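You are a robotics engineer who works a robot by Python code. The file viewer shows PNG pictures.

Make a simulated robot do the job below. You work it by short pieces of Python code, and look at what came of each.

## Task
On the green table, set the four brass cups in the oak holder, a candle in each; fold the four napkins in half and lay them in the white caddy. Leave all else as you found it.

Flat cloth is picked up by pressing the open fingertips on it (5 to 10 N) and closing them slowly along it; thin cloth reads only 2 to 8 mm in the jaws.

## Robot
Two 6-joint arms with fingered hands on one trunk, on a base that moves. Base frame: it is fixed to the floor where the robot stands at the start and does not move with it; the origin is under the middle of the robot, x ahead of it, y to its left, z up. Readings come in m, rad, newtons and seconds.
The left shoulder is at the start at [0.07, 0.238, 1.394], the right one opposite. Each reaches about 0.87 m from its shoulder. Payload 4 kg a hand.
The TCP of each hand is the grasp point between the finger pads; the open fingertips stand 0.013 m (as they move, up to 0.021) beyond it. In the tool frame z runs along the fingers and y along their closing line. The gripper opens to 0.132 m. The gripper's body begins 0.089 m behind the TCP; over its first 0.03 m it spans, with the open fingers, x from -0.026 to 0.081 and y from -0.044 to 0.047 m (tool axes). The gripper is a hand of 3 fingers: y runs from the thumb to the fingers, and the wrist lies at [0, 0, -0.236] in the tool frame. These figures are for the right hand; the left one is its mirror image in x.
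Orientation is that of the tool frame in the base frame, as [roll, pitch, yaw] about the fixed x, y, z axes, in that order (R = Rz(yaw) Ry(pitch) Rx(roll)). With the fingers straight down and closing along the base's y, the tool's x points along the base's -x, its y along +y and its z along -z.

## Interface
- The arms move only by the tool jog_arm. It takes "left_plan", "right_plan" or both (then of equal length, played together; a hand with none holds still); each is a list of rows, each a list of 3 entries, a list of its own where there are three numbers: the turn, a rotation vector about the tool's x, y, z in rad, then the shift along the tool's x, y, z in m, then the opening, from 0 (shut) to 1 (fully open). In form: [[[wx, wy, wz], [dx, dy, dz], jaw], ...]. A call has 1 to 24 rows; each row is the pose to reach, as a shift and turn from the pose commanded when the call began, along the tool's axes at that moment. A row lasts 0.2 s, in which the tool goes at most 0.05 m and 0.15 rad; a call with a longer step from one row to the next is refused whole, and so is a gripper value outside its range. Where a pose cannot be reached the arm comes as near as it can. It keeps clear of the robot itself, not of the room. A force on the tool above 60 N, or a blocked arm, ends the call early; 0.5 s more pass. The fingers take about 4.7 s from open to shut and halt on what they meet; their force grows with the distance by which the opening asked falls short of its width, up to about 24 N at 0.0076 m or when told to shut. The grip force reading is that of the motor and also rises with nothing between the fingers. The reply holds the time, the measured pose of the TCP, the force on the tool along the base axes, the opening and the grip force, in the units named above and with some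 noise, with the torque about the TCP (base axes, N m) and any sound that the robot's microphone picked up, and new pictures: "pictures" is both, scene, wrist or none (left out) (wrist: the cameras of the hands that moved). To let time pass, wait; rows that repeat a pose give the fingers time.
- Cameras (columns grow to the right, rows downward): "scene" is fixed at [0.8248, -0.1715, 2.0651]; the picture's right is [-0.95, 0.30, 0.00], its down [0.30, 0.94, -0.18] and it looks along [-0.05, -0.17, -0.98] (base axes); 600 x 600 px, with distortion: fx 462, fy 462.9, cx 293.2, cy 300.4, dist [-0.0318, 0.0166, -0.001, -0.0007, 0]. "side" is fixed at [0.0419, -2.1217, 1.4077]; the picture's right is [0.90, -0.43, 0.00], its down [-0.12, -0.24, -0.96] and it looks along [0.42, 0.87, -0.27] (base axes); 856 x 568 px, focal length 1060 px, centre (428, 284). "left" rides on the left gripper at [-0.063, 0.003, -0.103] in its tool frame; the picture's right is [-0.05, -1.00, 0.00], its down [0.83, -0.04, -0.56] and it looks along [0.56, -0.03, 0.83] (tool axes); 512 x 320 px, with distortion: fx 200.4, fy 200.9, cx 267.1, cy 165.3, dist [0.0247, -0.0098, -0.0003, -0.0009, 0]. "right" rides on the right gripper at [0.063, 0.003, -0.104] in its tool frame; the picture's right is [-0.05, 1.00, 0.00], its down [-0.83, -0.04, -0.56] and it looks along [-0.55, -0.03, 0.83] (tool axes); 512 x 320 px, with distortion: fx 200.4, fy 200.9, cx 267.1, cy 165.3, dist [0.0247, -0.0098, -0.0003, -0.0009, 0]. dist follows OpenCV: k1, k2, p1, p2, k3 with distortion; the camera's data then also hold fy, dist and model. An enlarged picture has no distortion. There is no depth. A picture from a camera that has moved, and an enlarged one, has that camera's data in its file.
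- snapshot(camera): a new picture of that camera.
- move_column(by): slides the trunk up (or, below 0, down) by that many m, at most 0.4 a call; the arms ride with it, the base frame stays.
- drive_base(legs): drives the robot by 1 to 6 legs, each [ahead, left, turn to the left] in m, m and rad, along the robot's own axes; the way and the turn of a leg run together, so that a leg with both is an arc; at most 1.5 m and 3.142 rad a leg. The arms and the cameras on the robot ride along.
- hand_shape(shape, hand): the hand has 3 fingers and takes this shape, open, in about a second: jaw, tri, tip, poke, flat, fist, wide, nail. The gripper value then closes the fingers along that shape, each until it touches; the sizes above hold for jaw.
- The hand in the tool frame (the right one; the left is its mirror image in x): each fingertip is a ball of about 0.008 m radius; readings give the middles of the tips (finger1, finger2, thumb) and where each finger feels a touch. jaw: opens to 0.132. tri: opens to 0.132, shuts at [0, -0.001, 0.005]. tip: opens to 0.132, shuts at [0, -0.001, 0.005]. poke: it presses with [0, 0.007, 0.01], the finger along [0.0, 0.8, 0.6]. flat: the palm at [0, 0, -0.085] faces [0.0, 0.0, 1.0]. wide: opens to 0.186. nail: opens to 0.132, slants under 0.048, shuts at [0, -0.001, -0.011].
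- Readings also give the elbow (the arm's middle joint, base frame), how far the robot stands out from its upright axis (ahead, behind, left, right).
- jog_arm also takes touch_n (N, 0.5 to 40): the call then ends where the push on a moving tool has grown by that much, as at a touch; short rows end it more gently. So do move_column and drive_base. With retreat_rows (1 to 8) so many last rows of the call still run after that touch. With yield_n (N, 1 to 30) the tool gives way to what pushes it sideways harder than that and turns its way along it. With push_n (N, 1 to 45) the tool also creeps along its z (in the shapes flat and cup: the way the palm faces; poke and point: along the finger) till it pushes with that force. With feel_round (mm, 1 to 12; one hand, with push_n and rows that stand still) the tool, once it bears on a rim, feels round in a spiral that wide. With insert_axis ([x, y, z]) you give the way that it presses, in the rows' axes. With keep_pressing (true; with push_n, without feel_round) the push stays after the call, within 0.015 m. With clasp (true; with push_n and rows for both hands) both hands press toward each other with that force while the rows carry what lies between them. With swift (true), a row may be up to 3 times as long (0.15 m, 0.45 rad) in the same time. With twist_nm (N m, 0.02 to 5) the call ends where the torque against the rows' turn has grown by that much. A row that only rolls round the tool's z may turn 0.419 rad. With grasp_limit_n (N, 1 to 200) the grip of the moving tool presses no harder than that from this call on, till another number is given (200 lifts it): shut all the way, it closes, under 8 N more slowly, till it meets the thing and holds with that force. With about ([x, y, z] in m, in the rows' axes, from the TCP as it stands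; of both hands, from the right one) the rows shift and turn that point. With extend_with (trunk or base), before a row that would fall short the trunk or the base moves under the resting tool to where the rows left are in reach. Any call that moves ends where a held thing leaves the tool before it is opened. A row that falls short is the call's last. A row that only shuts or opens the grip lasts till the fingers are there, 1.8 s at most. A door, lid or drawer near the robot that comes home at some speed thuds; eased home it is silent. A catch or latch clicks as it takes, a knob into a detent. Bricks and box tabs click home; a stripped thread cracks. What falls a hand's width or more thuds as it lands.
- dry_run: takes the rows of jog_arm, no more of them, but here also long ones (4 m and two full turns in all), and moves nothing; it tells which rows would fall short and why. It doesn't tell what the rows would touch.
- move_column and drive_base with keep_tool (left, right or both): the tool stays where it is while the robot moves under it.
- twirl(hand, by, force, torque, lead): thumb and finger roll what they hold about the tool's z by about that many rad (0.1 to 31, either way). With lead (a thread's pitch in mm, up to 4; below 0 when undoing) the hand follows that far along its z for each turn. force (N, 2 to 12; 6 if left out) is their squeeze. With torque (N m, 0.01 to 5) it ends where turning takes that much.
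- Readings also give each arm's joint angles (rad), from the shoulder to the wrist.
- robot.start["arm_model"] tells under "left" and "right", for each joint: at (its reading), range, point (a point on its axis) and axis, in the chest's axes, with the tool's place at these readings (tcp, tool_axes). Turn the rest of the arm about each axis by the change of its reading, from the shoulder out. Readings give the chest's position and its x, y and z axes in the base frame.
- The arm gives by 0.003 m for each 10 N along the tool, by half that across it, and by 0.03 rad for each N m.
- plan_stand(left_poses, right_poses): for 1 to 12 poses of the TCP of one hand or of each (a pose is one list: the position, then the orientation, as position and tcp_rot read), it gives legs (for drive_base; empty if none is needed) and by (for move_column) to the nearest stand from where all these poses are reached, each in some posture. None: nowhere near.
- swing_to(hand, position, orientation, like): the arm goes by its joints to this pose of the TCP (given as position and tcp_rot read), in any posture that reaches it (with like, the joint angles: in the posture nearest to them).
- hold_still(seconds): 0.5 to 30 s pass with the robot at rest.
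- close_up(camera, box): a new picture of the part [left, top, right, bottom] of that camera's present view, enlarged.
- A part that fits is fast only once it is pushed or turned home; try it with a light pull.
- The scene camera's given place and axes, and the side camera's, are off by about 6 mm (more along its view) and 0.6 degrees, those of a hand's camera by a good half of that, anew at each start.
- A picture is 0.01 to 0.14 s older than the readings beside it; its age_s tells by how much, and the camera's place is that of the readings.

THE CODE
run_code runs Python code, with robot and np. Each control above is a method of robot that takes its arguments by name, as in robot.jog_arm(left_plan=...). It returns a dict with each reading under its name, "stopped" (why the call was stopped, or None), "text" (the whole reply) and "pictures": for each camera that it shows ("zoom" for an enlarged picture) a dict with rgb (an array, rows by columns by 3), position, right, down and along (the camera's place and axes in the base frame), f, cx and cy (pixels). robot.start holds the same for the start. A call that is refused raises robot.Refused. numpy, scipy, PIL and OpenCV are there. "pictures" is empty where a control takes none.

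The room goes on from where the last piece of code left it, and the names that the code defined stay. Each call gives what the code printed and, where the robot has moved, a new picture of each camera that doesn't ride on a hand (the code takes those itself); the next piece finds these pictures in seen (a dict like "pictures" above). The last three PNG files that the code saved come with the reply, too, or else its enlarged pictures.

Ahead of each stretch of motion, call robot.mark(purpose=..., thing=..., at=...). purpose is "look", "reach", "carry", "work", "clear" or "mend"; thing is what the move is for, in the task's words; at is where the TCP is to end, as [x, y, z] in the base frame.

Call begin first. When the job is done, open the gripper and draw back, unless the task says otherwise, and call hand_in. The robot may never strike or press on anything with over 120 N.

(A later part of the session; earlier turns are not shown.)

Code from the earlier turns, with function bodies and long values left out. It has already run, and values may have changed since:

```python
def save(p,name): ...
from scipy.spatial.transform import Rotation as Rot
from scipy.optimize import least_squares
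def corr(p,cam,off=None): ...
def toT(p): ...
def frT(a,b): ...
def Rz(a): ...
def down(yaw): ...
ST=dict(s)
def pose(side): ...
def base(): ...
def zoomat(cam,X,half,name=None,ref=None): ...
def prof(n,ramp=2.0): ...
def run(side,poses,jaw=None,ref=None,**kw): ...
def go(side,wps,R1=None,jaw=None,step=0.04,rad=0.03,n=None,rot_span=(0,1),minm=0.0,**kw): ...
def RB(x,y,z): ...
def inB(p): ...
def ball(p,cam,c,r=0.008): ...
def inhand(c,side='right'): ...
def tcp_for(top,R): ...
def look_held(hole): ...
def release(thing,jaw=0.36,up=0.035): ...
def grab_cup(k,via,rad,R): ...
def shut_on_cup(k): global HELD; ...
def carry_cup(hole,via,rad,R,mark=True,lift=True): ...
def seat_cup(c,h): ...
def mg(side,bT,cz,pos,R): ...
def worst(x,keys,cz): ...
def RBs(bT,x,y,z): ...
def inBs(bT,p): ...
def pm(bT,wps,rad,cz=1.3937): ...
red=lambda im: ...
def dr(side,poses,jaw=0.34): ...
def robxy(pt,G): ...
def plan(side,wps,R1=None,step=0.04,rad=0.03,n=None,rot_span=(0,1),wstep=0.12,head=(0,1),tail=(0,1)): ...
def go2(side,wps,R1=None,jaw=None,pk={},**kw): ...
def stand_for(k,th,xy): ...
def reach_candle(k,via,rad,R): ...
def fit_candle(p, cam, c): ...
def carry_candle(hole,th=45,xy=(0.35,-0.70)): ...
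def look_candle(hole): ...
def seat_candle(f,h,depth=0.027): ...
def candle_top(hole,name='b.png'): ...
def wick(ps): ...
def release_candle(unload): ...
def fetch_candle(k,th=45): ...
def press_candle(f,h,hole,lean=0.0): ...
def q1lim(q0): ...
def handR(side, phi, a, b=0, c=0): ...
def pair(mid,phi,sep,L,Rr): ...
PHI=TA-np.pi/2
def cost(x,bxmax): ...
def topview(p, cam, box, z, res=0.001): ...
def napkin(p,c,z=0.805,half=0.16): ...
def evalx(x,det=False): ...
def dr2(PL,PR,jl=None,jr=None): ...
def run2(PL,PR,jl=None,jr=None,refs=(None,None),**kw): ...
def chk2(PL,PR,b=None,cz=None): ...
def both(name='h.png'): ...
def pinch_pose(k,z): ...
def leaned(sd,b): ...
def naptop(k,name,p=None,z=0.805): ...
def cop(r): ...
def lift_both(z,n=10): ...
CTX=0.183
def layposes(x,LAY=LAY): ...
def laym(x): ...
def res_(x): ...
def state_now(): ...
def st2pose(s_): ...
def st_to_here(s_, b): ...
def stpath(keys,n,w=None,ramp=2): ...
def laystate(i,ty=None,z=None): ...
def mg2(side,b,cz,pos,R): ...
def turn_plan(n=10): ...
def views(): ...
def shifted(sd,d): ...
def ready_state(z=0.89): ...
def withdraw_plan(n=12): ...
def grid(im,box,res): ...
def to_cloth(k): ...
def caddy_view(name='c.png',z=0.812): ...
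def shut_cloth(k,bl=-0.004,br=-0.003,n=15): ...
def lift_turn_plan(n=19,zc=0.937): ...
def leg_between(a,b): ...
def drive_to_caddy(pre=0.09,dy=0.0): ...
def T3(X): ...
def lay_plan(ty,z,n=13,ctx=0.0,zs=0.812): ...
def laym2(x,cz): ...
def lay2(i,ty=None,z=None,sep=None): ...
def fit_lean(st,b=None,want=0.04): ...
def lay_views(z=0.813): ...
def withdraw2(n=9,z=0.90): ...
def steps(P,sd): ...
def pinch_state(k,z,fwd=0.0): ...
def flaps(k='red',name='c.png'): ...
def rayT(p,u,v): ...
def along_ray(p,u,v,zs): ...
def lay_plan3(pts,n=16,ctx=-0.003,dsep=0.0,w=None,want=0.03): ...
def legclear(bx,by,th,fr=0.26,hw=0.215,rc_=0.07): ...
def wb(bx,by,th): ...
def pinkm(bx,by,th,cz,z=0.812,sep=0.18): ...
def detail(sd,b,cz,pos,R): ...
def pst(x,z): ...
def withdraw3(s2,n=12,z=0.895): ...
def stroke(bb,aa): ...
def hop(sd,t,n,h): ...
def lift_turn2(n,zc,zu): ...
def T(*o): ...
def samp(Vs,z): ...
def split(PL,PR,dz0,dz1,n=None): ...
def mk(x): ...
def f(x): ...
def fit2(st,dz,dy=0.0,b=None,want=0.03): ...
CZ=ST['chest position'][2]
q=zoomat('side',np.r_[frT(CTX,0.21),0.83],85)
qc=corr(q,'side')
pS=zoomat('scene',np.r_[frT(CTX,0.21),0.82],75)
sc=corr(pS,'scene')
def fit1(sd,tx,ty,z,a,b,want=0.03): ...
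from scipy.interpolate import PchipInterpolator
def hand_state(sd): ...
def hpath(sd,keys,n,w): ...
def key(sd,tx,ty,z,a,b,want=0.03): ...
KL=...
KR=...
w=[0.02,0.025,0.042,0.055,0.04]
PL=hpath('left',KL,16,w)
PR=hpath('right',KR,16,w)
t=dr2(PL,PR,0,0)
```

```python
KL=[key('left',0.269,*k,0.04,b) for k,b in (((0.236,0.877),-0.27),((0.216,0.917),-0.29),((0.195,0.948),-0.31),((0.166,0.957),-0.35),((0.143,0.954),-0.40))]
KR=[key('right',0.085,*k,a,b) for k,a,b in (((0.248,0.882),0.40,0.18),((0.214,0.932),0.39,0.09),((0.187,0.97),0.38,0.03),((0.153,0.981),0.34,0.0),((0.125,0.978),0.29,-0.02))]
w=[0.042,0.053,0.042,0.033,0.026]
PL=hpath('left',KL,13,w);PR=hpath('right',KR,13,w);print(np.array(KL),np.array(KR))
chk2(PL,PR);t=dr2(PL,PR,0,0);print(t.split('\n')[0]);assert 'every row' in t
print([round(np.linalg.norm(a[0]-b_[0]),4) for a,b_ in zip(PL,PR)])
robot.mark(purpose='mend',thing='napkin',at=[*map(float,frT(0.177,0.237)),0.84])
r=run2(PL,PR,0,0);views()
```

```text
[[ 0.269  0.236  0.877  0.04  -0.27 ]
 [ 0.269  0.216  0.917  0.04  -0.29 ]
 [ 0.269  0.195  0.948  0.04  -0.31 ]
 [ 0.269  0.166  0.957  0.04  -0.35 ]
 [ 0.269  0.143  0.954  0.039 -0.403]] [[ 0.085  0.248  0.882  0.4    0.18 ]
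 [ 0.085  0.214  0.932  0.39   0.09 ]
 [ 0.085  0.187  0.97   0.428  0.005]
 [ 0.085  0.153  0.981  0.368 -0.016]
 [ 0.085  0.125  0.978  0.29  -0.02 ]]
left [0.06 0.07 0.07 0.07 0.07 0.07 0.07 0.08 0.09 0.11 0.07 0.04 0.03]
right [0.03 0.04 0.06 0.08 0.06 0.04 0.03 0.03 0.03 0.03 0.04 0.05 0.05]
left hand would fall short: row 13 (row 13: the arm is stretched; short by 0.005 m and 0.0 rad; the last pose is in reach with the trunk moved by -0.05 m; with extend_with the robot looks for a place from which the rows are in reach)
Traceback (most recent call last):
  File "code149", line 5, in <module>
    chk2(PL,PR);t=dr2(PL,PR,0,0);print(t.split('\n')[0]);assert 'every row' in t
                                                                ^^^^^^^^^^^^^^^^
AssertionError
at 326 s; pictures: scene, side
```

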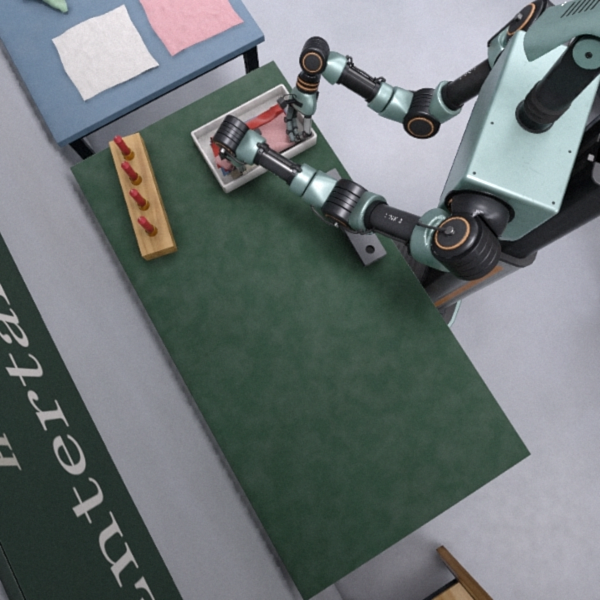

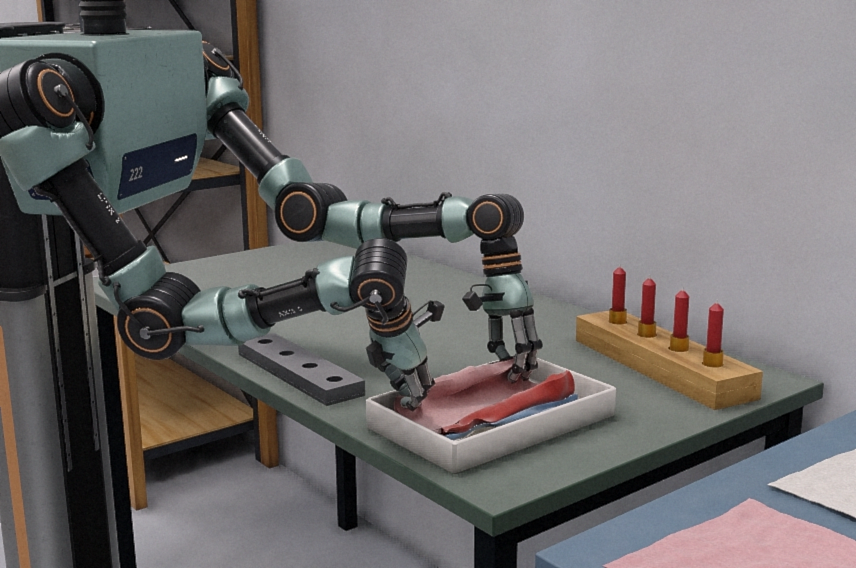

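```python
KL=[key('left',0.269,*k,0.04,b) for k,b in (((0.236,0.877),-0.28),((0.216,0.917),-0.32),((0.195,0.948),-0.36),((0.168,0.956),-0.41),((0.147,0.952),-0.46))]
PL=hpath('left',KL,13,w);chk2(PL,PR);t=dr2(PL,PR,0,0);print(t.split('\n')[0]);assert 'every row' in t
robot.mark(purpose='mend',thing='napkin',at=[*map(float,frT(0.177,0.237)),0.84])
r=run2(PL,PR,0,0);views()
```

```text
left [0.06 0.06 0.07 0.06 0.06 0.07 0.07 0.07 0.08 0.09 0.1  0.11 0.11]
right [0.03 0.04 0.06 0.08 0.06 0.04 0.03 0.03 0.03 0.03 0.04 0.05 0.05]
every row is in reach
left t 329.7 stop None pos [0.8238, -0.9228, 0.9508] rot [2.688, 0.037, 0.225] F [0.0, -0.1, -0.7] w 0.0 gf 24.1
right t 329.7 stop None pos [0.6501, -0.9867, 0.9772] rot [3.128, -0.288, 0.232] F [0.3, -0.4, -0.2] w 0.0068 gf 23.7
    {"left joints allow a turn about the tool's z of": [2.443, -3.316], "right joints allow a turn about the tool's z of": [2.094, -3.665]}
at 330 s; pictures: scene, side, h.png, b.png, a.png
```

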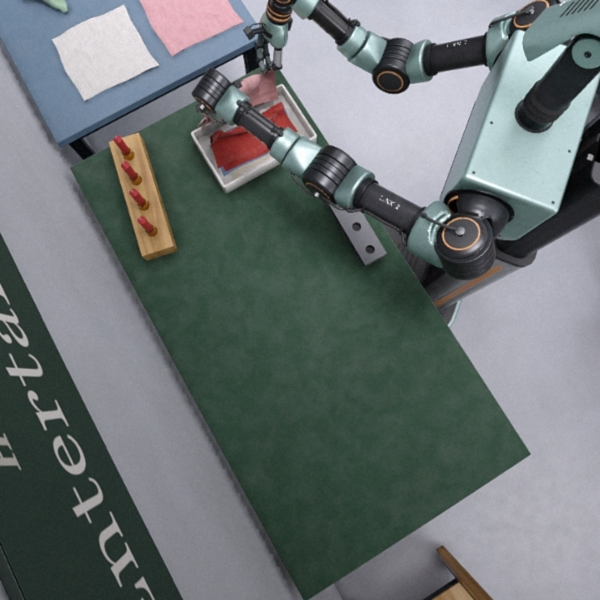

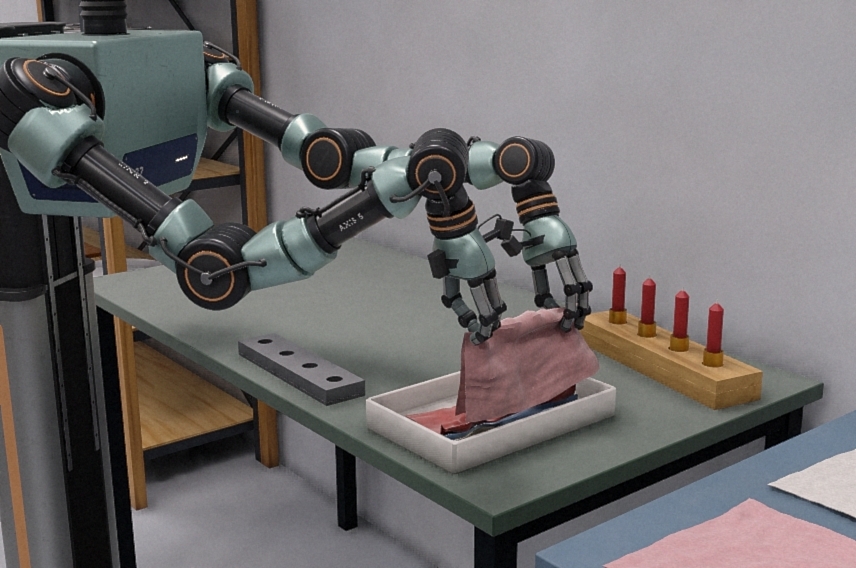

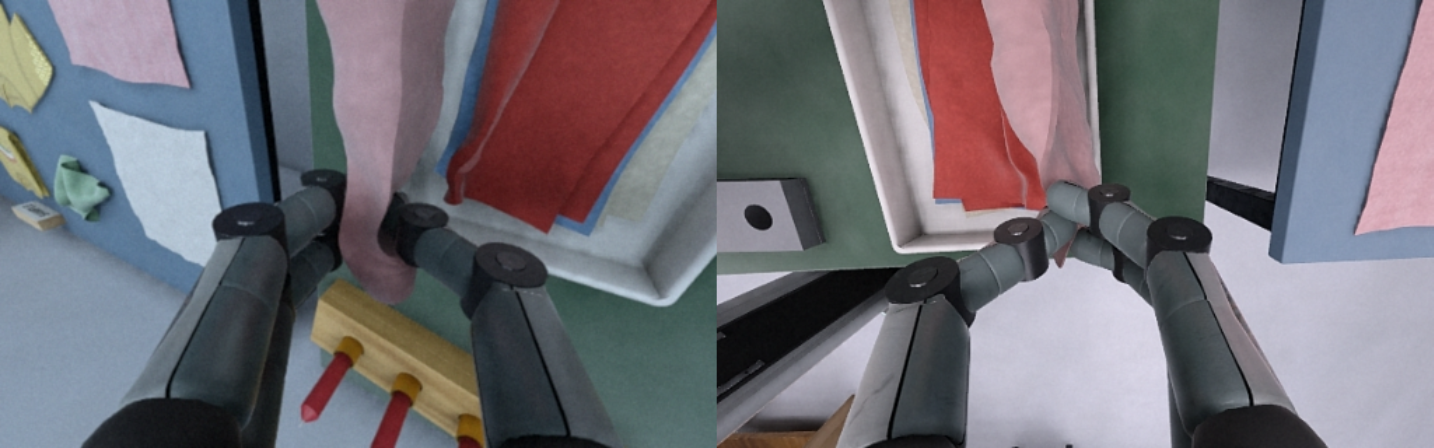

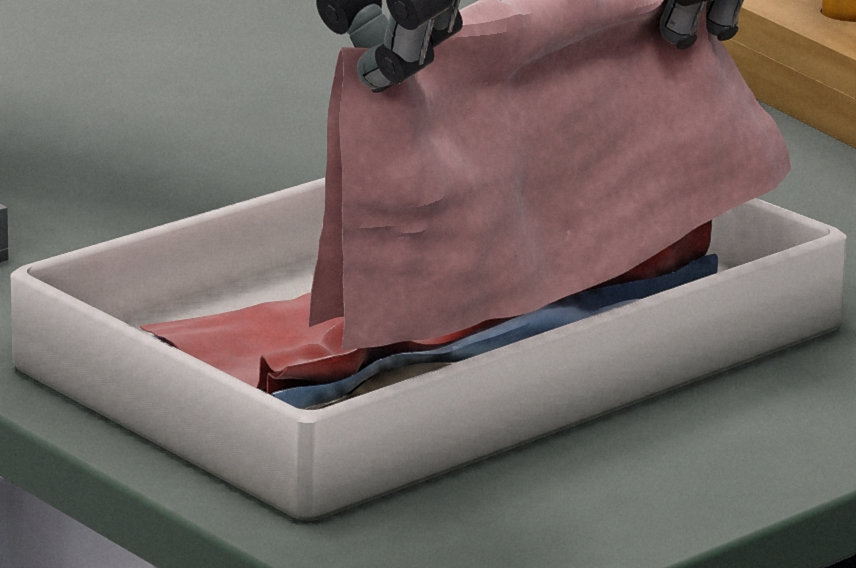

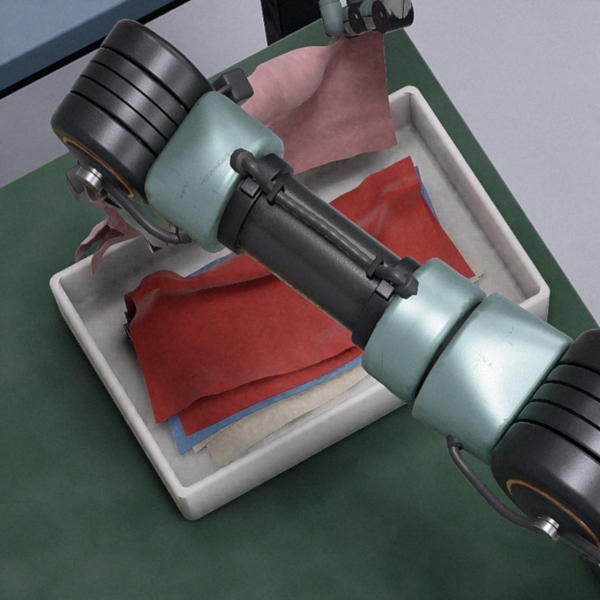

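```python
KL=[key('left',0.269,*k,0.05,b) for k,b in (((0.153,0.932),-0.46),((0.168,0.914),-0.47),((0.188,0.89),-0.50),((0.208,0.864),-0.54),((0.221,0.847),-0.58))]
KR=[key('right',0.085,*k,a,b) for k,a,b in (((0.128,0.953),0.28,-0.02),((0.152,0.931),0.30,-0.02),((0.188,0.898),0.34,0.0),((0.224,0.863),0.40,0.03),((0.247,0.841),0.44,0.06))]
w=[0.022,0.028,0.04,0.042,0.028]
PL=hpath('left',KL,15,w);PR=hpath('right',KR,15,w);print(np.array(KL),np.array(KR))
chk2(PL,PR);t=dr2(PL,PR,0,0);print(t);assert 'every row' in t
print([round(np.linalg.norm(a[0]-b_[0]),4) for a,b_ in zip(PL,PR)])
robot.mark(purpose='carry',thing='napkin',at=[*map(float,frT(0.177,0.234)),0.844])
r=run2(PL,PR,0,0);both();lay_views(0.835)
```

```text
[[ 0.269  0.153  0.932  0.05  -0.46 ]
 [ 0.269  0.168  0.914  0.05  -0.47 ]
 [ 0.269  0.188  0.89   0.05  -0.5  ]
 [ 0.269  0.208  0.864  0.05  -0.54 ]
 [ 0.269  0.221  0.847  0.05  -0.58 ]] [[ 0.085  0.128  0.953  0.28  -0.02 ]
 [ 0.085  0.152  0.931  0.3   -0.02 ]
 [ 0.085  0.188  0.898  0.34   0.   ]
 [ 0.085  0.224  0.863  0.402  0.037]
 [ 0.085  0.247  0.841  0.46   0.118]]
left [0.11 0.11 0.11 0.1  0.09 0.08 0.08 0.07 0.07 0.06 0.06 0.05 0.05 0.05
 0.05]
right [0.06 0.08 0.1  0.11 0.11 0.12 0.14 0.13 0.1  0.07 0.05 0.02 0.02 0.03
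 0.03]
every row is in reach
left fingertips at the last pose, as now bent (base frame): [[0.797, -0.86, 0.845], [0.821, -0.856, 0.845], [0.807, -0.849, 0.84]]
right fingertips at the last pose, as now bent (base frame): [[0.633, -0.858, 0.845], [0.614, -0.871, 0.835], [0.621, -0.857, 0.841]]
[np.float64(0.187), np.float64(0.187), np.float64(0.1868), np.float64(0.1862), np.float64(0.1855), np.float64(0.1849), np.float64(0.1845), np.float64(0.1842), np.float64(0.1841), np.float64(0.1842), np.float64(0.1844), np.float64(0.1848), np.float64(0.1853), np.float64(0.1857), np.float64(0.1859)]
left t 333.8 stop None pos [0.8078, -0.851, 0.8478] rot [2.559, 0.052, 0.222] F [-0.2, 0.0, -1.0] w 0.0 gf 24.0
right t 333.8 stop None pos [0.6239, -0.8663, 0.8404] rot [-3.028, -0.461, 0.227] F [0.7, -0.5, 0.0] w 0.0065 gf 23.7
    {"left joints allow a turn about the tool's z of": [2.443, -3.491], "right joints allow a turn about the tool's z of": [2.269, -3.665]}
at 334 s; pictures: scene, side, a.png, c.png, b.png
```

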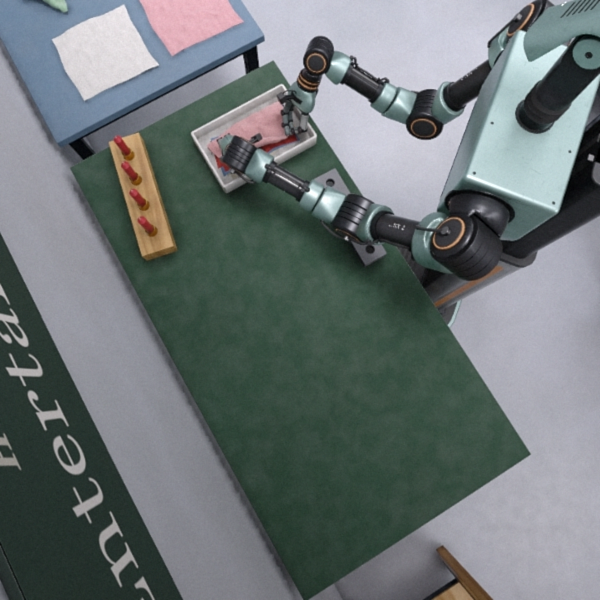

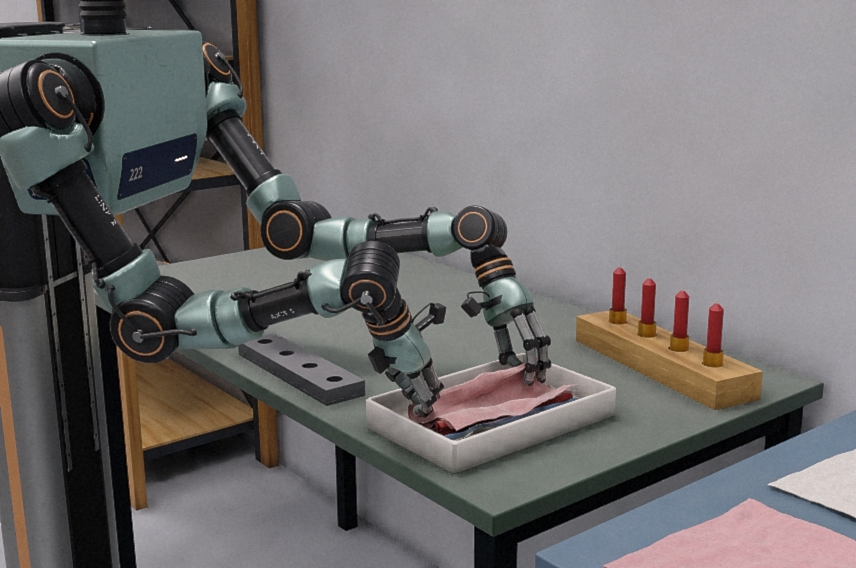

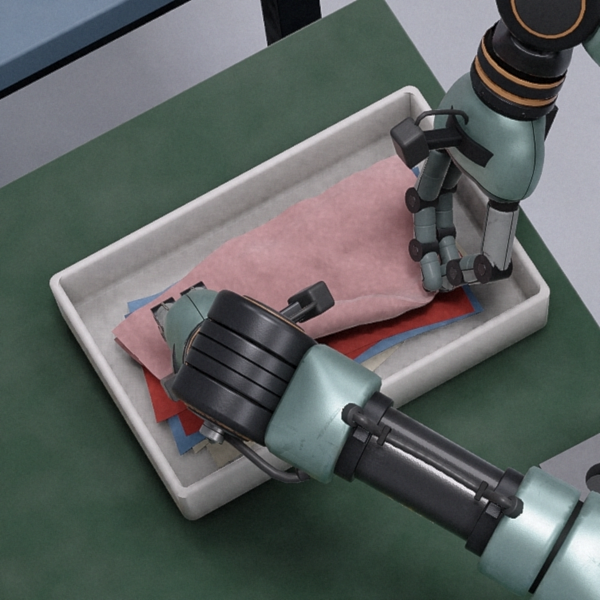

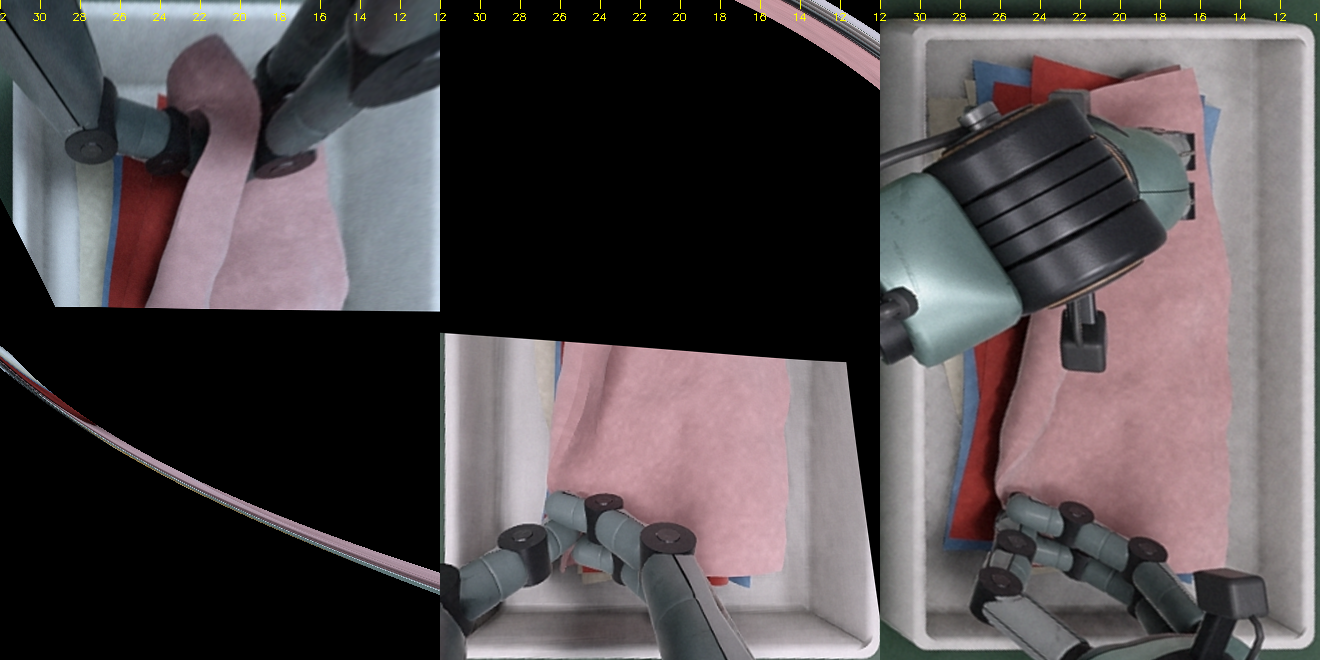

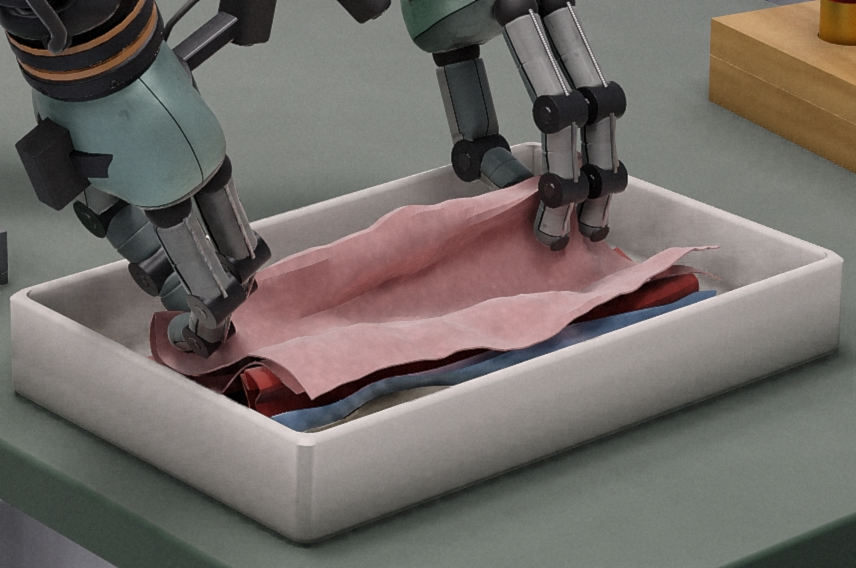

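```python
robot.mark(purpose='clear',thing='napkin',at=[*map(float,frT(0.177,0.27)),0.9])
pl,Rl=pose('left');pr,Rr=pose('right')
PL=[(pl+np.array([0,0,0.003])*(i+1)/5,Rl) for i in range(5)];PR=[(pr,Rr)]*5
r=run2(PL,PR,0.17,0.15)
for sd in('left','right'):
    p,R=pose(sd);print(sd,[np.r_[toT(p+R@np.array(t)),(p+R@np.array(t))[2]].round(3).tolist() for t in ST[sd+'_fingertips']])
lay_views(0.835);both()
```

```text
left t 335.9 stop None pos [0.808, -0.8513, 0.8504] rot [2.559, 0.052, 0.222] F [0.0, -0.1, -1.1] w 0.0239 gf 0.1
right t 335.9 stop None pos [0.6238, -0.8663, 0.8404] rot [-3.028, -0.461, 0.227] F [0.3, -0.6, -0.1] w 0.0194 gf 0.1
    {"left joints allow a turn about the tool's z of": [2.443, -3.491], "right joints allow a turn about the tool's z of": [2.269, -3.665]}
left [[0.257, 0.202, 0.858], [0.282, 0.2, 0.856], [0.268, 0.235, 0.836]]
right [[0.1, 0.231, 0.839], [0.079, 0.23, 0.829], [0.087, 0.266, 0.839]]
at 336 s; pictures: scene, side, c.png, b.png, h.png
```

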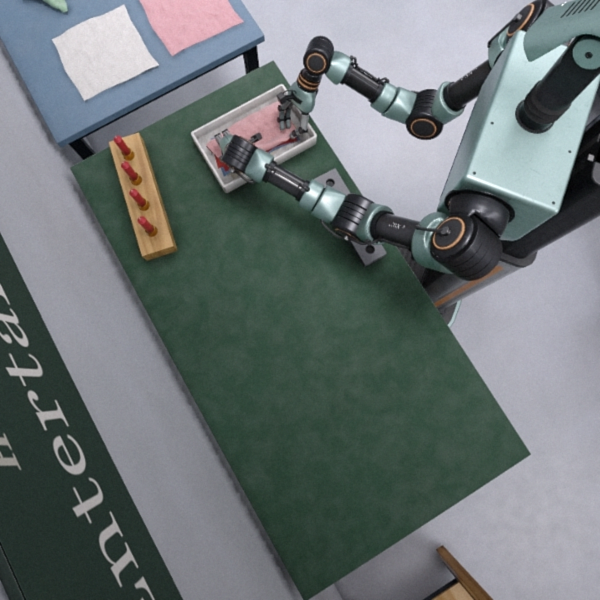

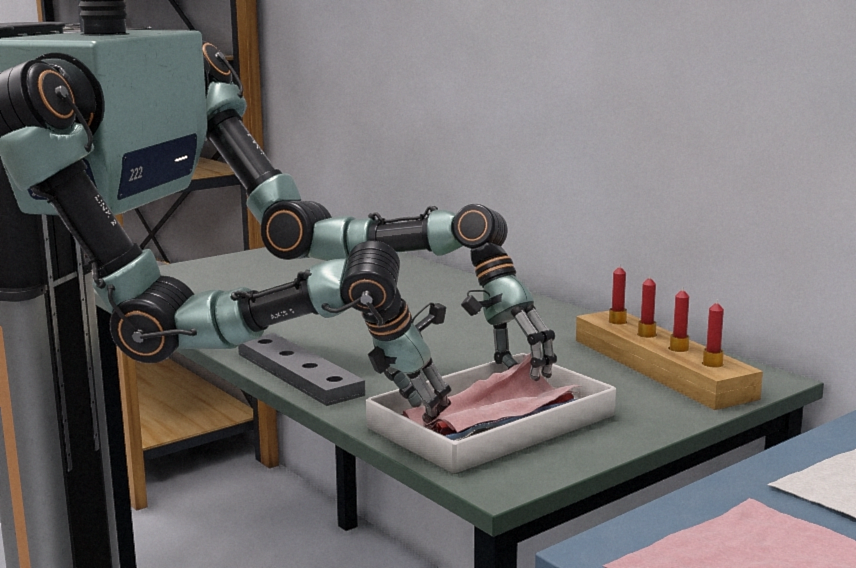

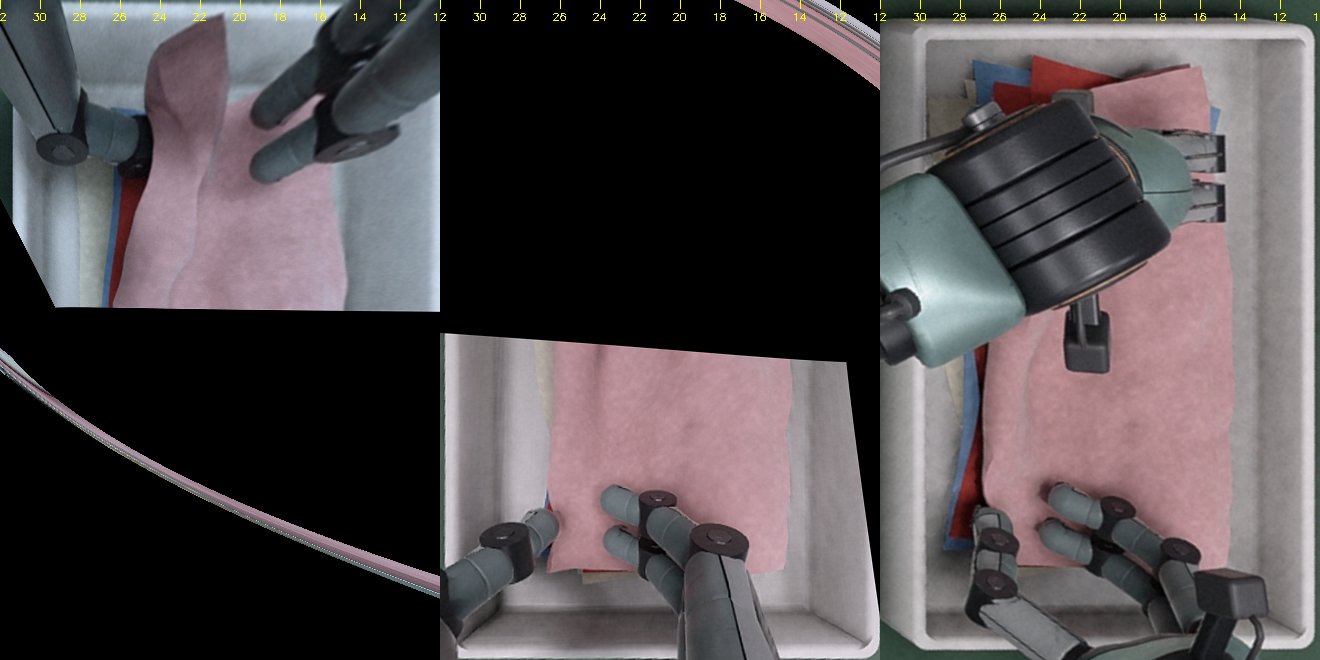

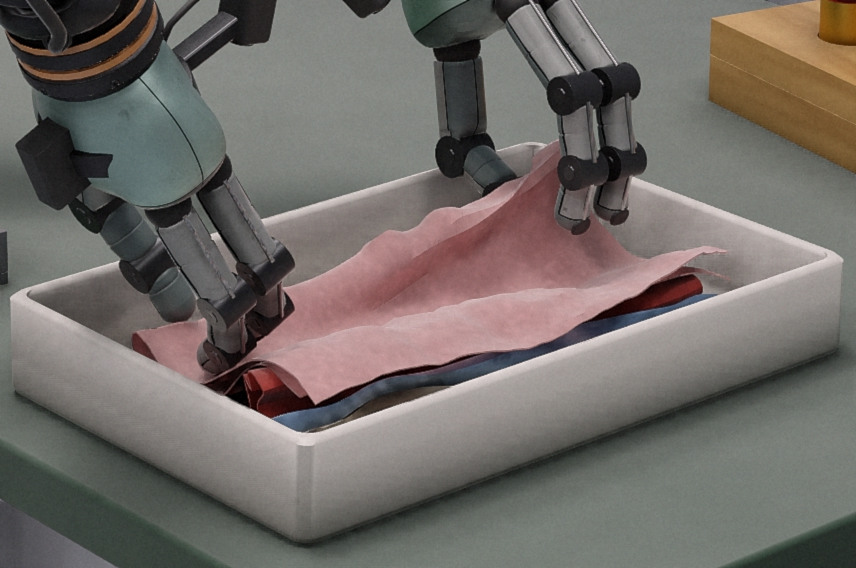

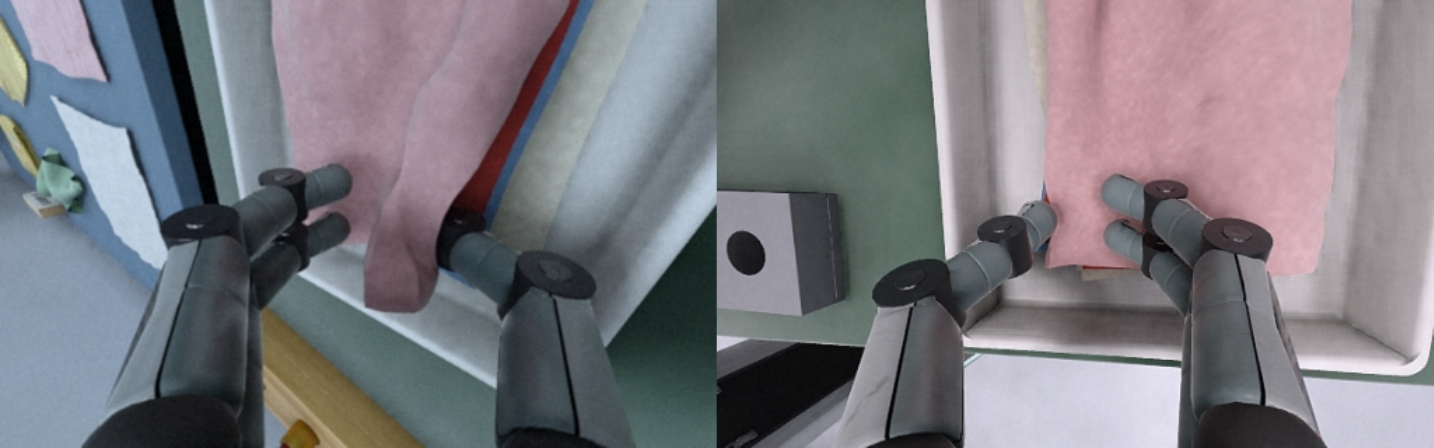

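```python
TH=np.array([[0,-0.020,0.004],[0,-0.034,-0.013],[0,-0.056,-0.036]]);THR=[0.010,0.010,0.011]
def rimclear(P):
    p,R=P;Q=np.array([np.r_[toT(p+R@t)[1],(p+R@t)[2]] for t in TH]);c=9
    for i in range(2):
        for u in np.linspace(0,1,8):
            x=Q[i]*(1-u)+Q[i+1]*u;d=np.hypot(max(0.3015-x[0],x[0]-0.309,0),max(x[1]-0.8446,0));c=min(c,d-THR[i]*(1-u)-THR[i+1]*u)
    return round(c,4)
def bythumb(ty,z,b,a=0.04):
    R=handR('left',PHI,a,b);p=np.r_[frT(0.268,ty),z]-R@TH[0];return np.r_[toT(p),p[2],a,b]
KL=[bythumb(0.240,0.837,-0.40),bythumb(0.254,0.839,-0.25),bythumb(0.271,0.846,-0.16),bythumb(0.286,0.859,-0.12),bythumb(0.296,0.885,-0.12),bythumb(0.30,0.905,-0.12)]
KR=[key('right',0.085,*k,a,b) for k,a,b in (((0.247,0.852),0.46,0.12),((0.247,0.866),0.46,0.12),((0.248,0.88),0.46,0.12),((0.248,0.892),0.46,0.12),((0.249,0.903),0.46,0.12),((0.25,0.91),0.46,0.12))]
w=[0.02,0.02,0.02,0.02,0.02,0.015]
PL=hpath('left',KL,12,w);PR=hpath('right',KR,12,w);print(np.array(KL),np.array(KR))
chk2(PL,PR);print(rimclear(pose('left')),[rimclear(p) for p in PL],steps(PL,'left'));print(dr2(PL,PR,0.17,0.15))
```

```text
[[ 0.2685  0.2231  0.8485  0.04   -0.4   ]
 [ 0.2684  0.2356  0.8478  0.04   -0.25  ]
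 [ 0.2683  0.2519  0.8531  0.04   -0.16  ]
 [ 0.2683  0.2666  0.8654  0.04   -0.12  ]
 [ 0.2683  0.2766  0.8914  0.04   -0.12  ]
 [ 0.2683  0.2806  0.9114  0.04   -0.12  ]] [[0.085 0.247 0.852 0.46  0.12 ]
 [0.085 0.247 0.866 0.46  0.12 ]
 [0.085 0.248 0.88  0.46  0.12 ]
 [0.085 0.248 0.892 0.46  0.12 ]
 [0.085 0.249 0.903 0.46  0.12 ]
 [0.085 0.25  0.91  0.461 0.121]]
left [0.05 0.05 0.06 0.08 0.08 0.08 0.08 0.07 0.06 0.06 0.05 0.05]
right [0.03 0.03 0.03 0.03 0.03 0.03 0.03 0.03 0.03 0.03 0.03 0.03]
0.0046 [np.float64(0.0053), np.float64(0.0068), np.float64(0.0096), np.float64(0.0114), np.float64(0.0113), np.float64(0.0112), np.float64(0.0104), np.float64(0.0112), np.float64(0.0204), np.float64(0.0352), np.float64(0.0453), np.float64(0.0504)] (np.float64(0.016599522835464647), np.float64(0.09816293557017285))
every row is in reach
left fingertips at the last pose, as now bent (base frame): [[0.785, -0.814, 0.909], [0.809, -0.809, 0.908], [0.788, -0.773, 0.905]]
right fingertips at the last pose, as now bent (base frame): [[0.639, -0.876, 0.909], [0.618, -0.882, 0.899], [0.618, -0.845, 0.909]]
at 336 s; pictures: scene, side
```

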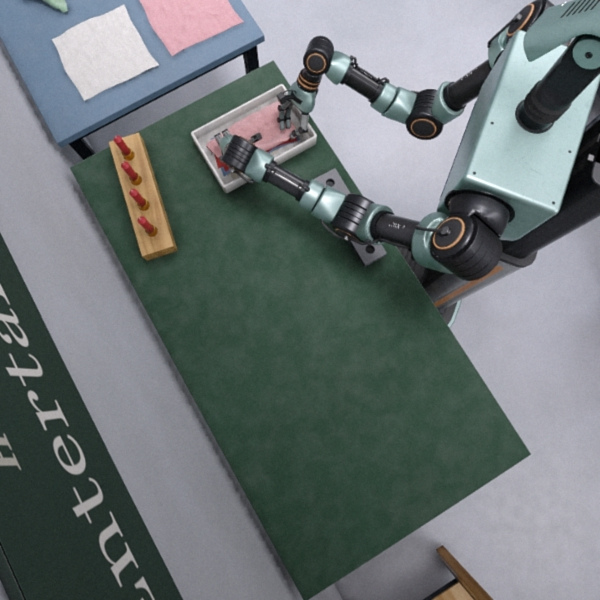

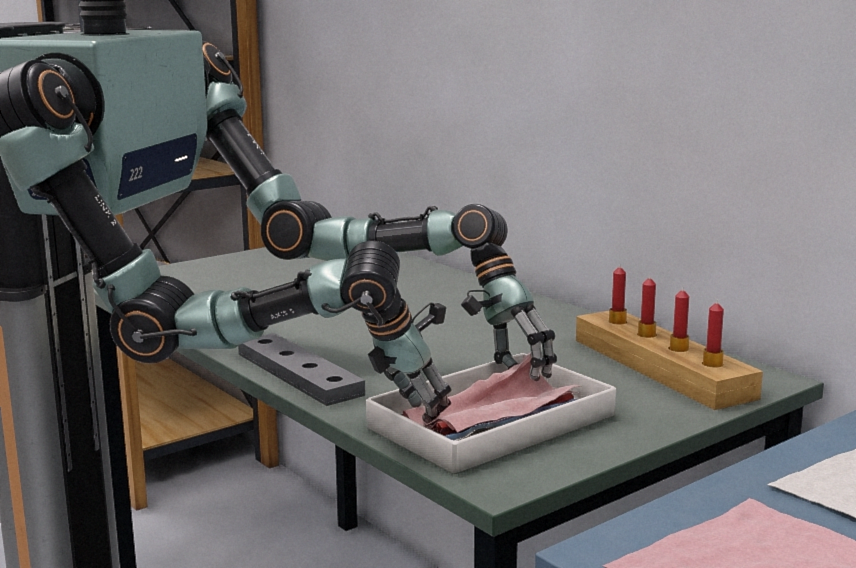

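```python
KL=[bythumb(0.240,0.837,-0.40),bythumb(0.255,0.838,-0.23),bythumb(0.273,0.845,-0.09),bythumb(0.290,0.857,0.02),bythumb(0.303,0.866,0.06)]
KR=[key('right',0.085,*k,a,b) for k,a,b in (((0.247,0.853),0.46,0.12),((0.247,0.87),0.46,0.12),((0.248,0.886),0.46,0.12),((0.248,0.90),0.46,0.12),((0.249,0.91),0.46,0.12))]
w=[0.022,0.022,0.022,0.02,0.015]
PL=hpath('left',KL,11,w);PR=hpath('right',KR,11,w);chk2(PL,PR);print([rimclear(p) for p in PL],steps(PL,'left'));t=dr2(PL,PR,0.17,0.15);print(t);assert 'every row' in t
robot.mark(purpose='work',thing='napkin',at=[*map(float,PL[-1][0])])
r=run2(PL,PR,0.17,0.15);lay_views(0.835);both()
```

```text
left [0.05 0.05 0.06 0.07 0.08 0.09 0.1  0.11 0.11 0.1  0.1 ]
right [0.02 0.03 0.03 0.03 0.03 0.03 0.03 0.03 0.04 0.03 0.03]
[np.float64(0.0052), np.float64(0.0065), np.float64(0.009), np.float64(0.0106), np.float64(0.011), np.float64(0.0111), np.float64(0.0103), np.float64(0.0086), np.float64(0.0068), np.float64(0.0092), np.float64(0.0114)] (np.float64(0.011222353194894846), np.float64(0.0913986416521736))
every row is in reach
left fingertips at the last pose, as now bent (base frame): [[0.784, -0.811, 0.863], [0.808, -0.807, 0.862], [0.787, -0.77, 0.866]]
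right fingertips at the last pose, as now bent (base frame): [[0.639, -0.877, 0.909], [0.618, -0.883, 0.899], [0.618, -0.846, 0.909]]
left t 338.5 stop None pos [0.7925, -0.7906, 0.8686] rot [-3.084, 0.037, 0.234] F [0.0, -0.1, 0.4] w 0.0239 gf 0.1
right t 338.5 stop None pos [0.6215, -0.8647, 0.9107] rot [-3.021, -0.464, 0.223] F [0.2, -0.4, -0.1] w 0.0194 gf 0.0
    {"left joints allow a turn about the tool's z of": [2.443, -3.316], "right joints allow a turn about the tool's z of": [2.094, -3.665]}
at 339 s; pictures: scene, side, c.png, b.png, h.png
```

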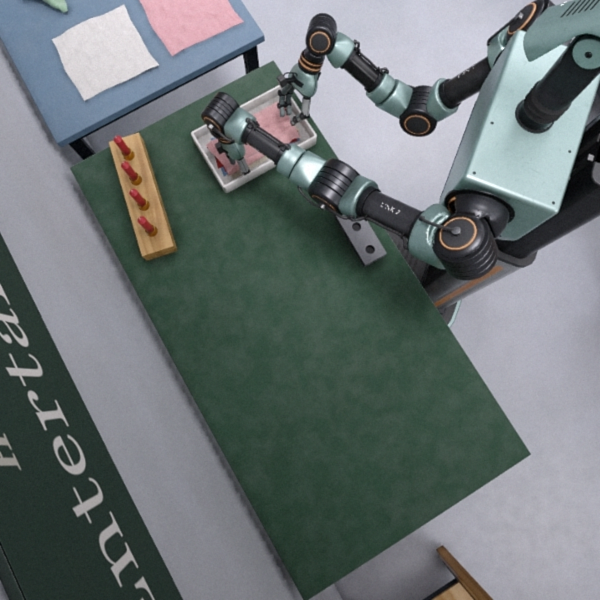

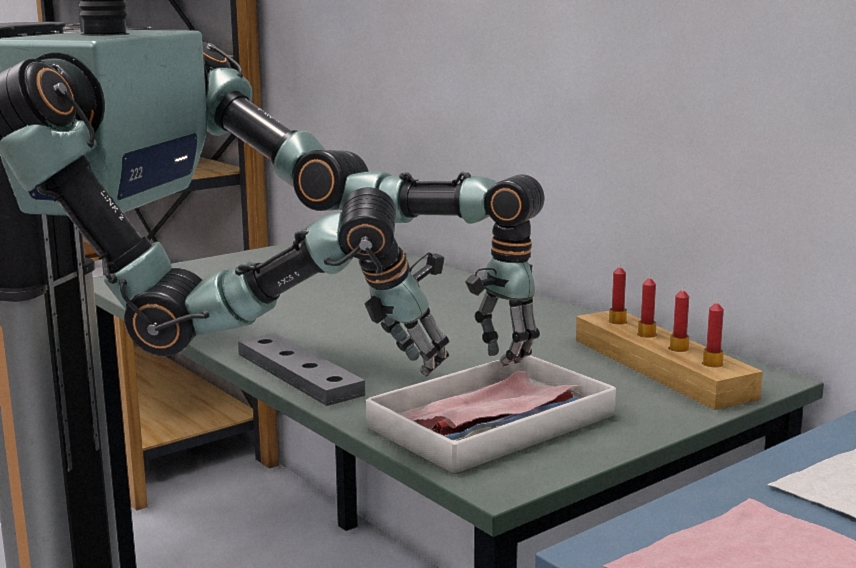

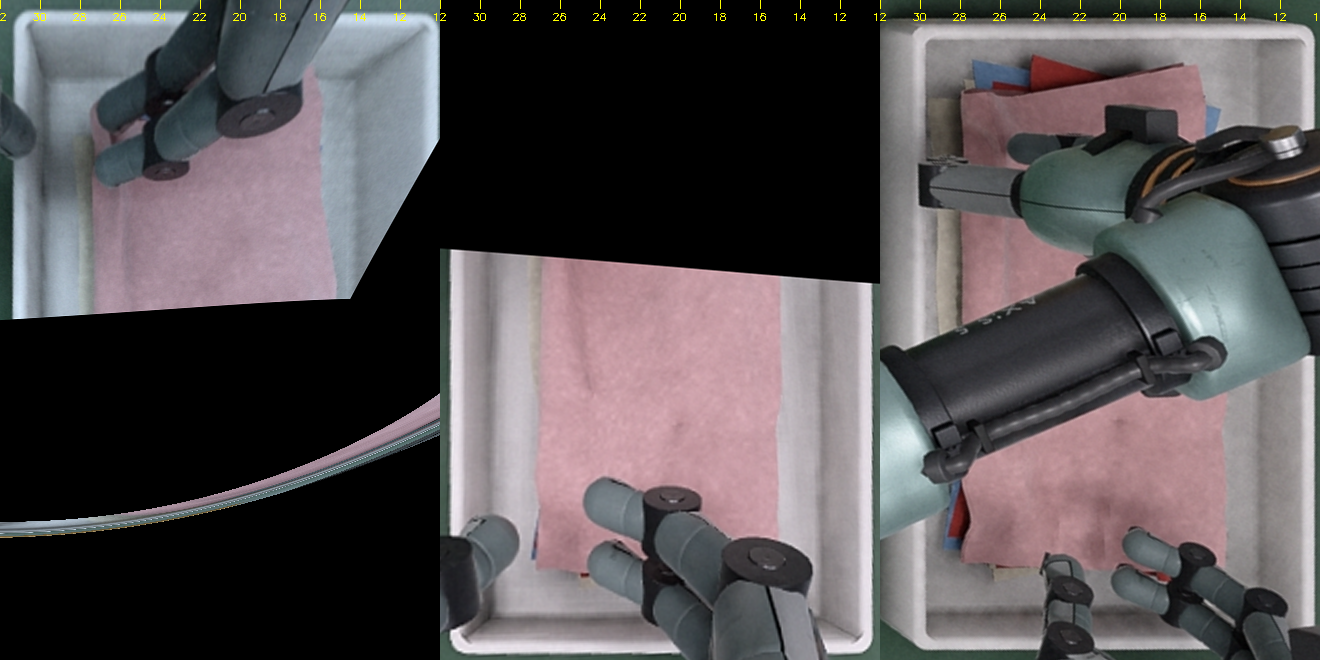

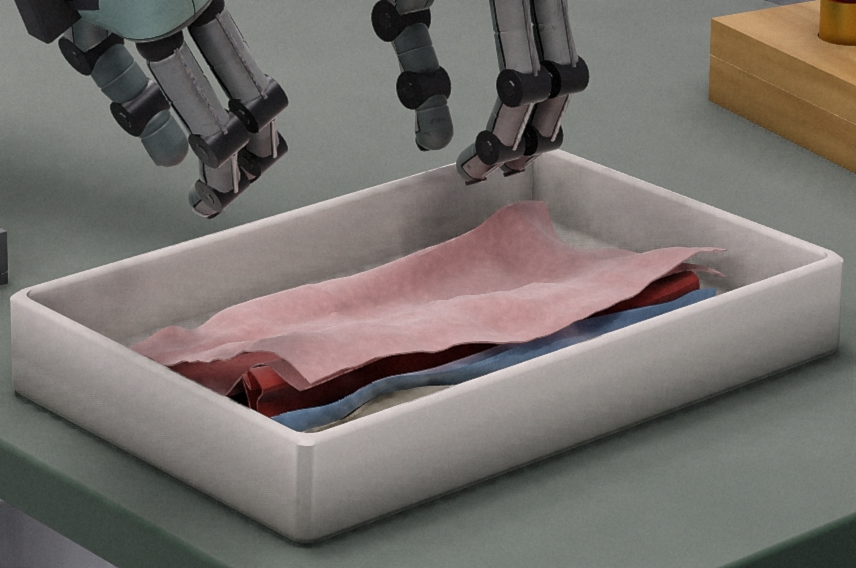

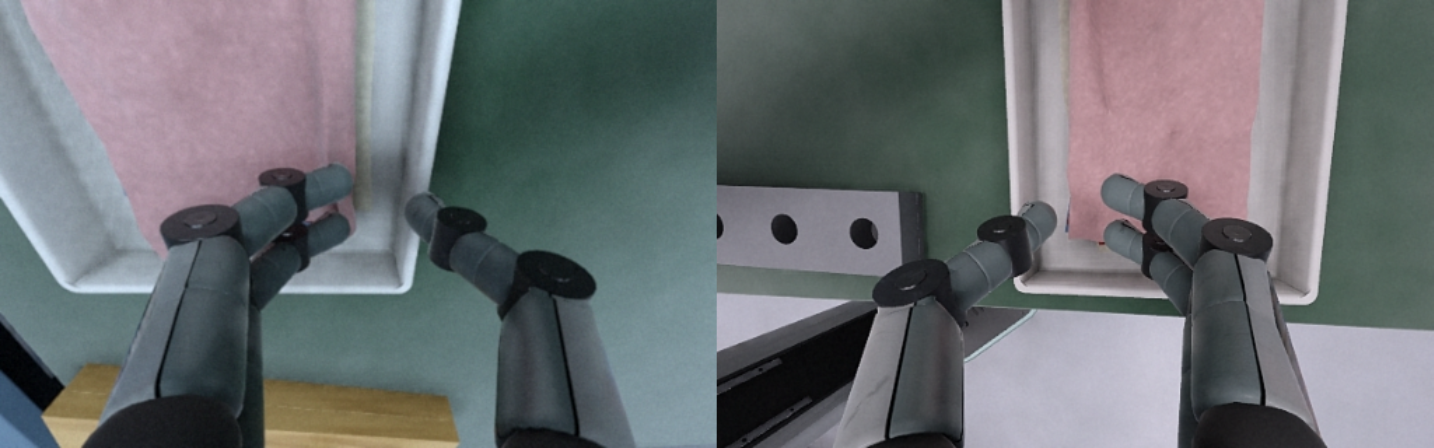

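```python
q1=zoomat('side',np.r_[frT(0.085,0.20),0.83],28,'a.png');q2=zoomat('side',np.r_[frT(0.285,0.18),0.835],28,'b.png')
c1=corr(q1,'side');c2=corr(q2,'side')
p1=zoomat('scene',np.r_[frT(0.30,0.22),0.825],28);p2=zoomat('scene',np.r_[frT(0.08,0.22),0.825],28);save(np.hstack([p1['rgb'],p2['rgb']]),'c.png')
```

```text
at 339 s; pictures: a.png, b.png, c.png
```

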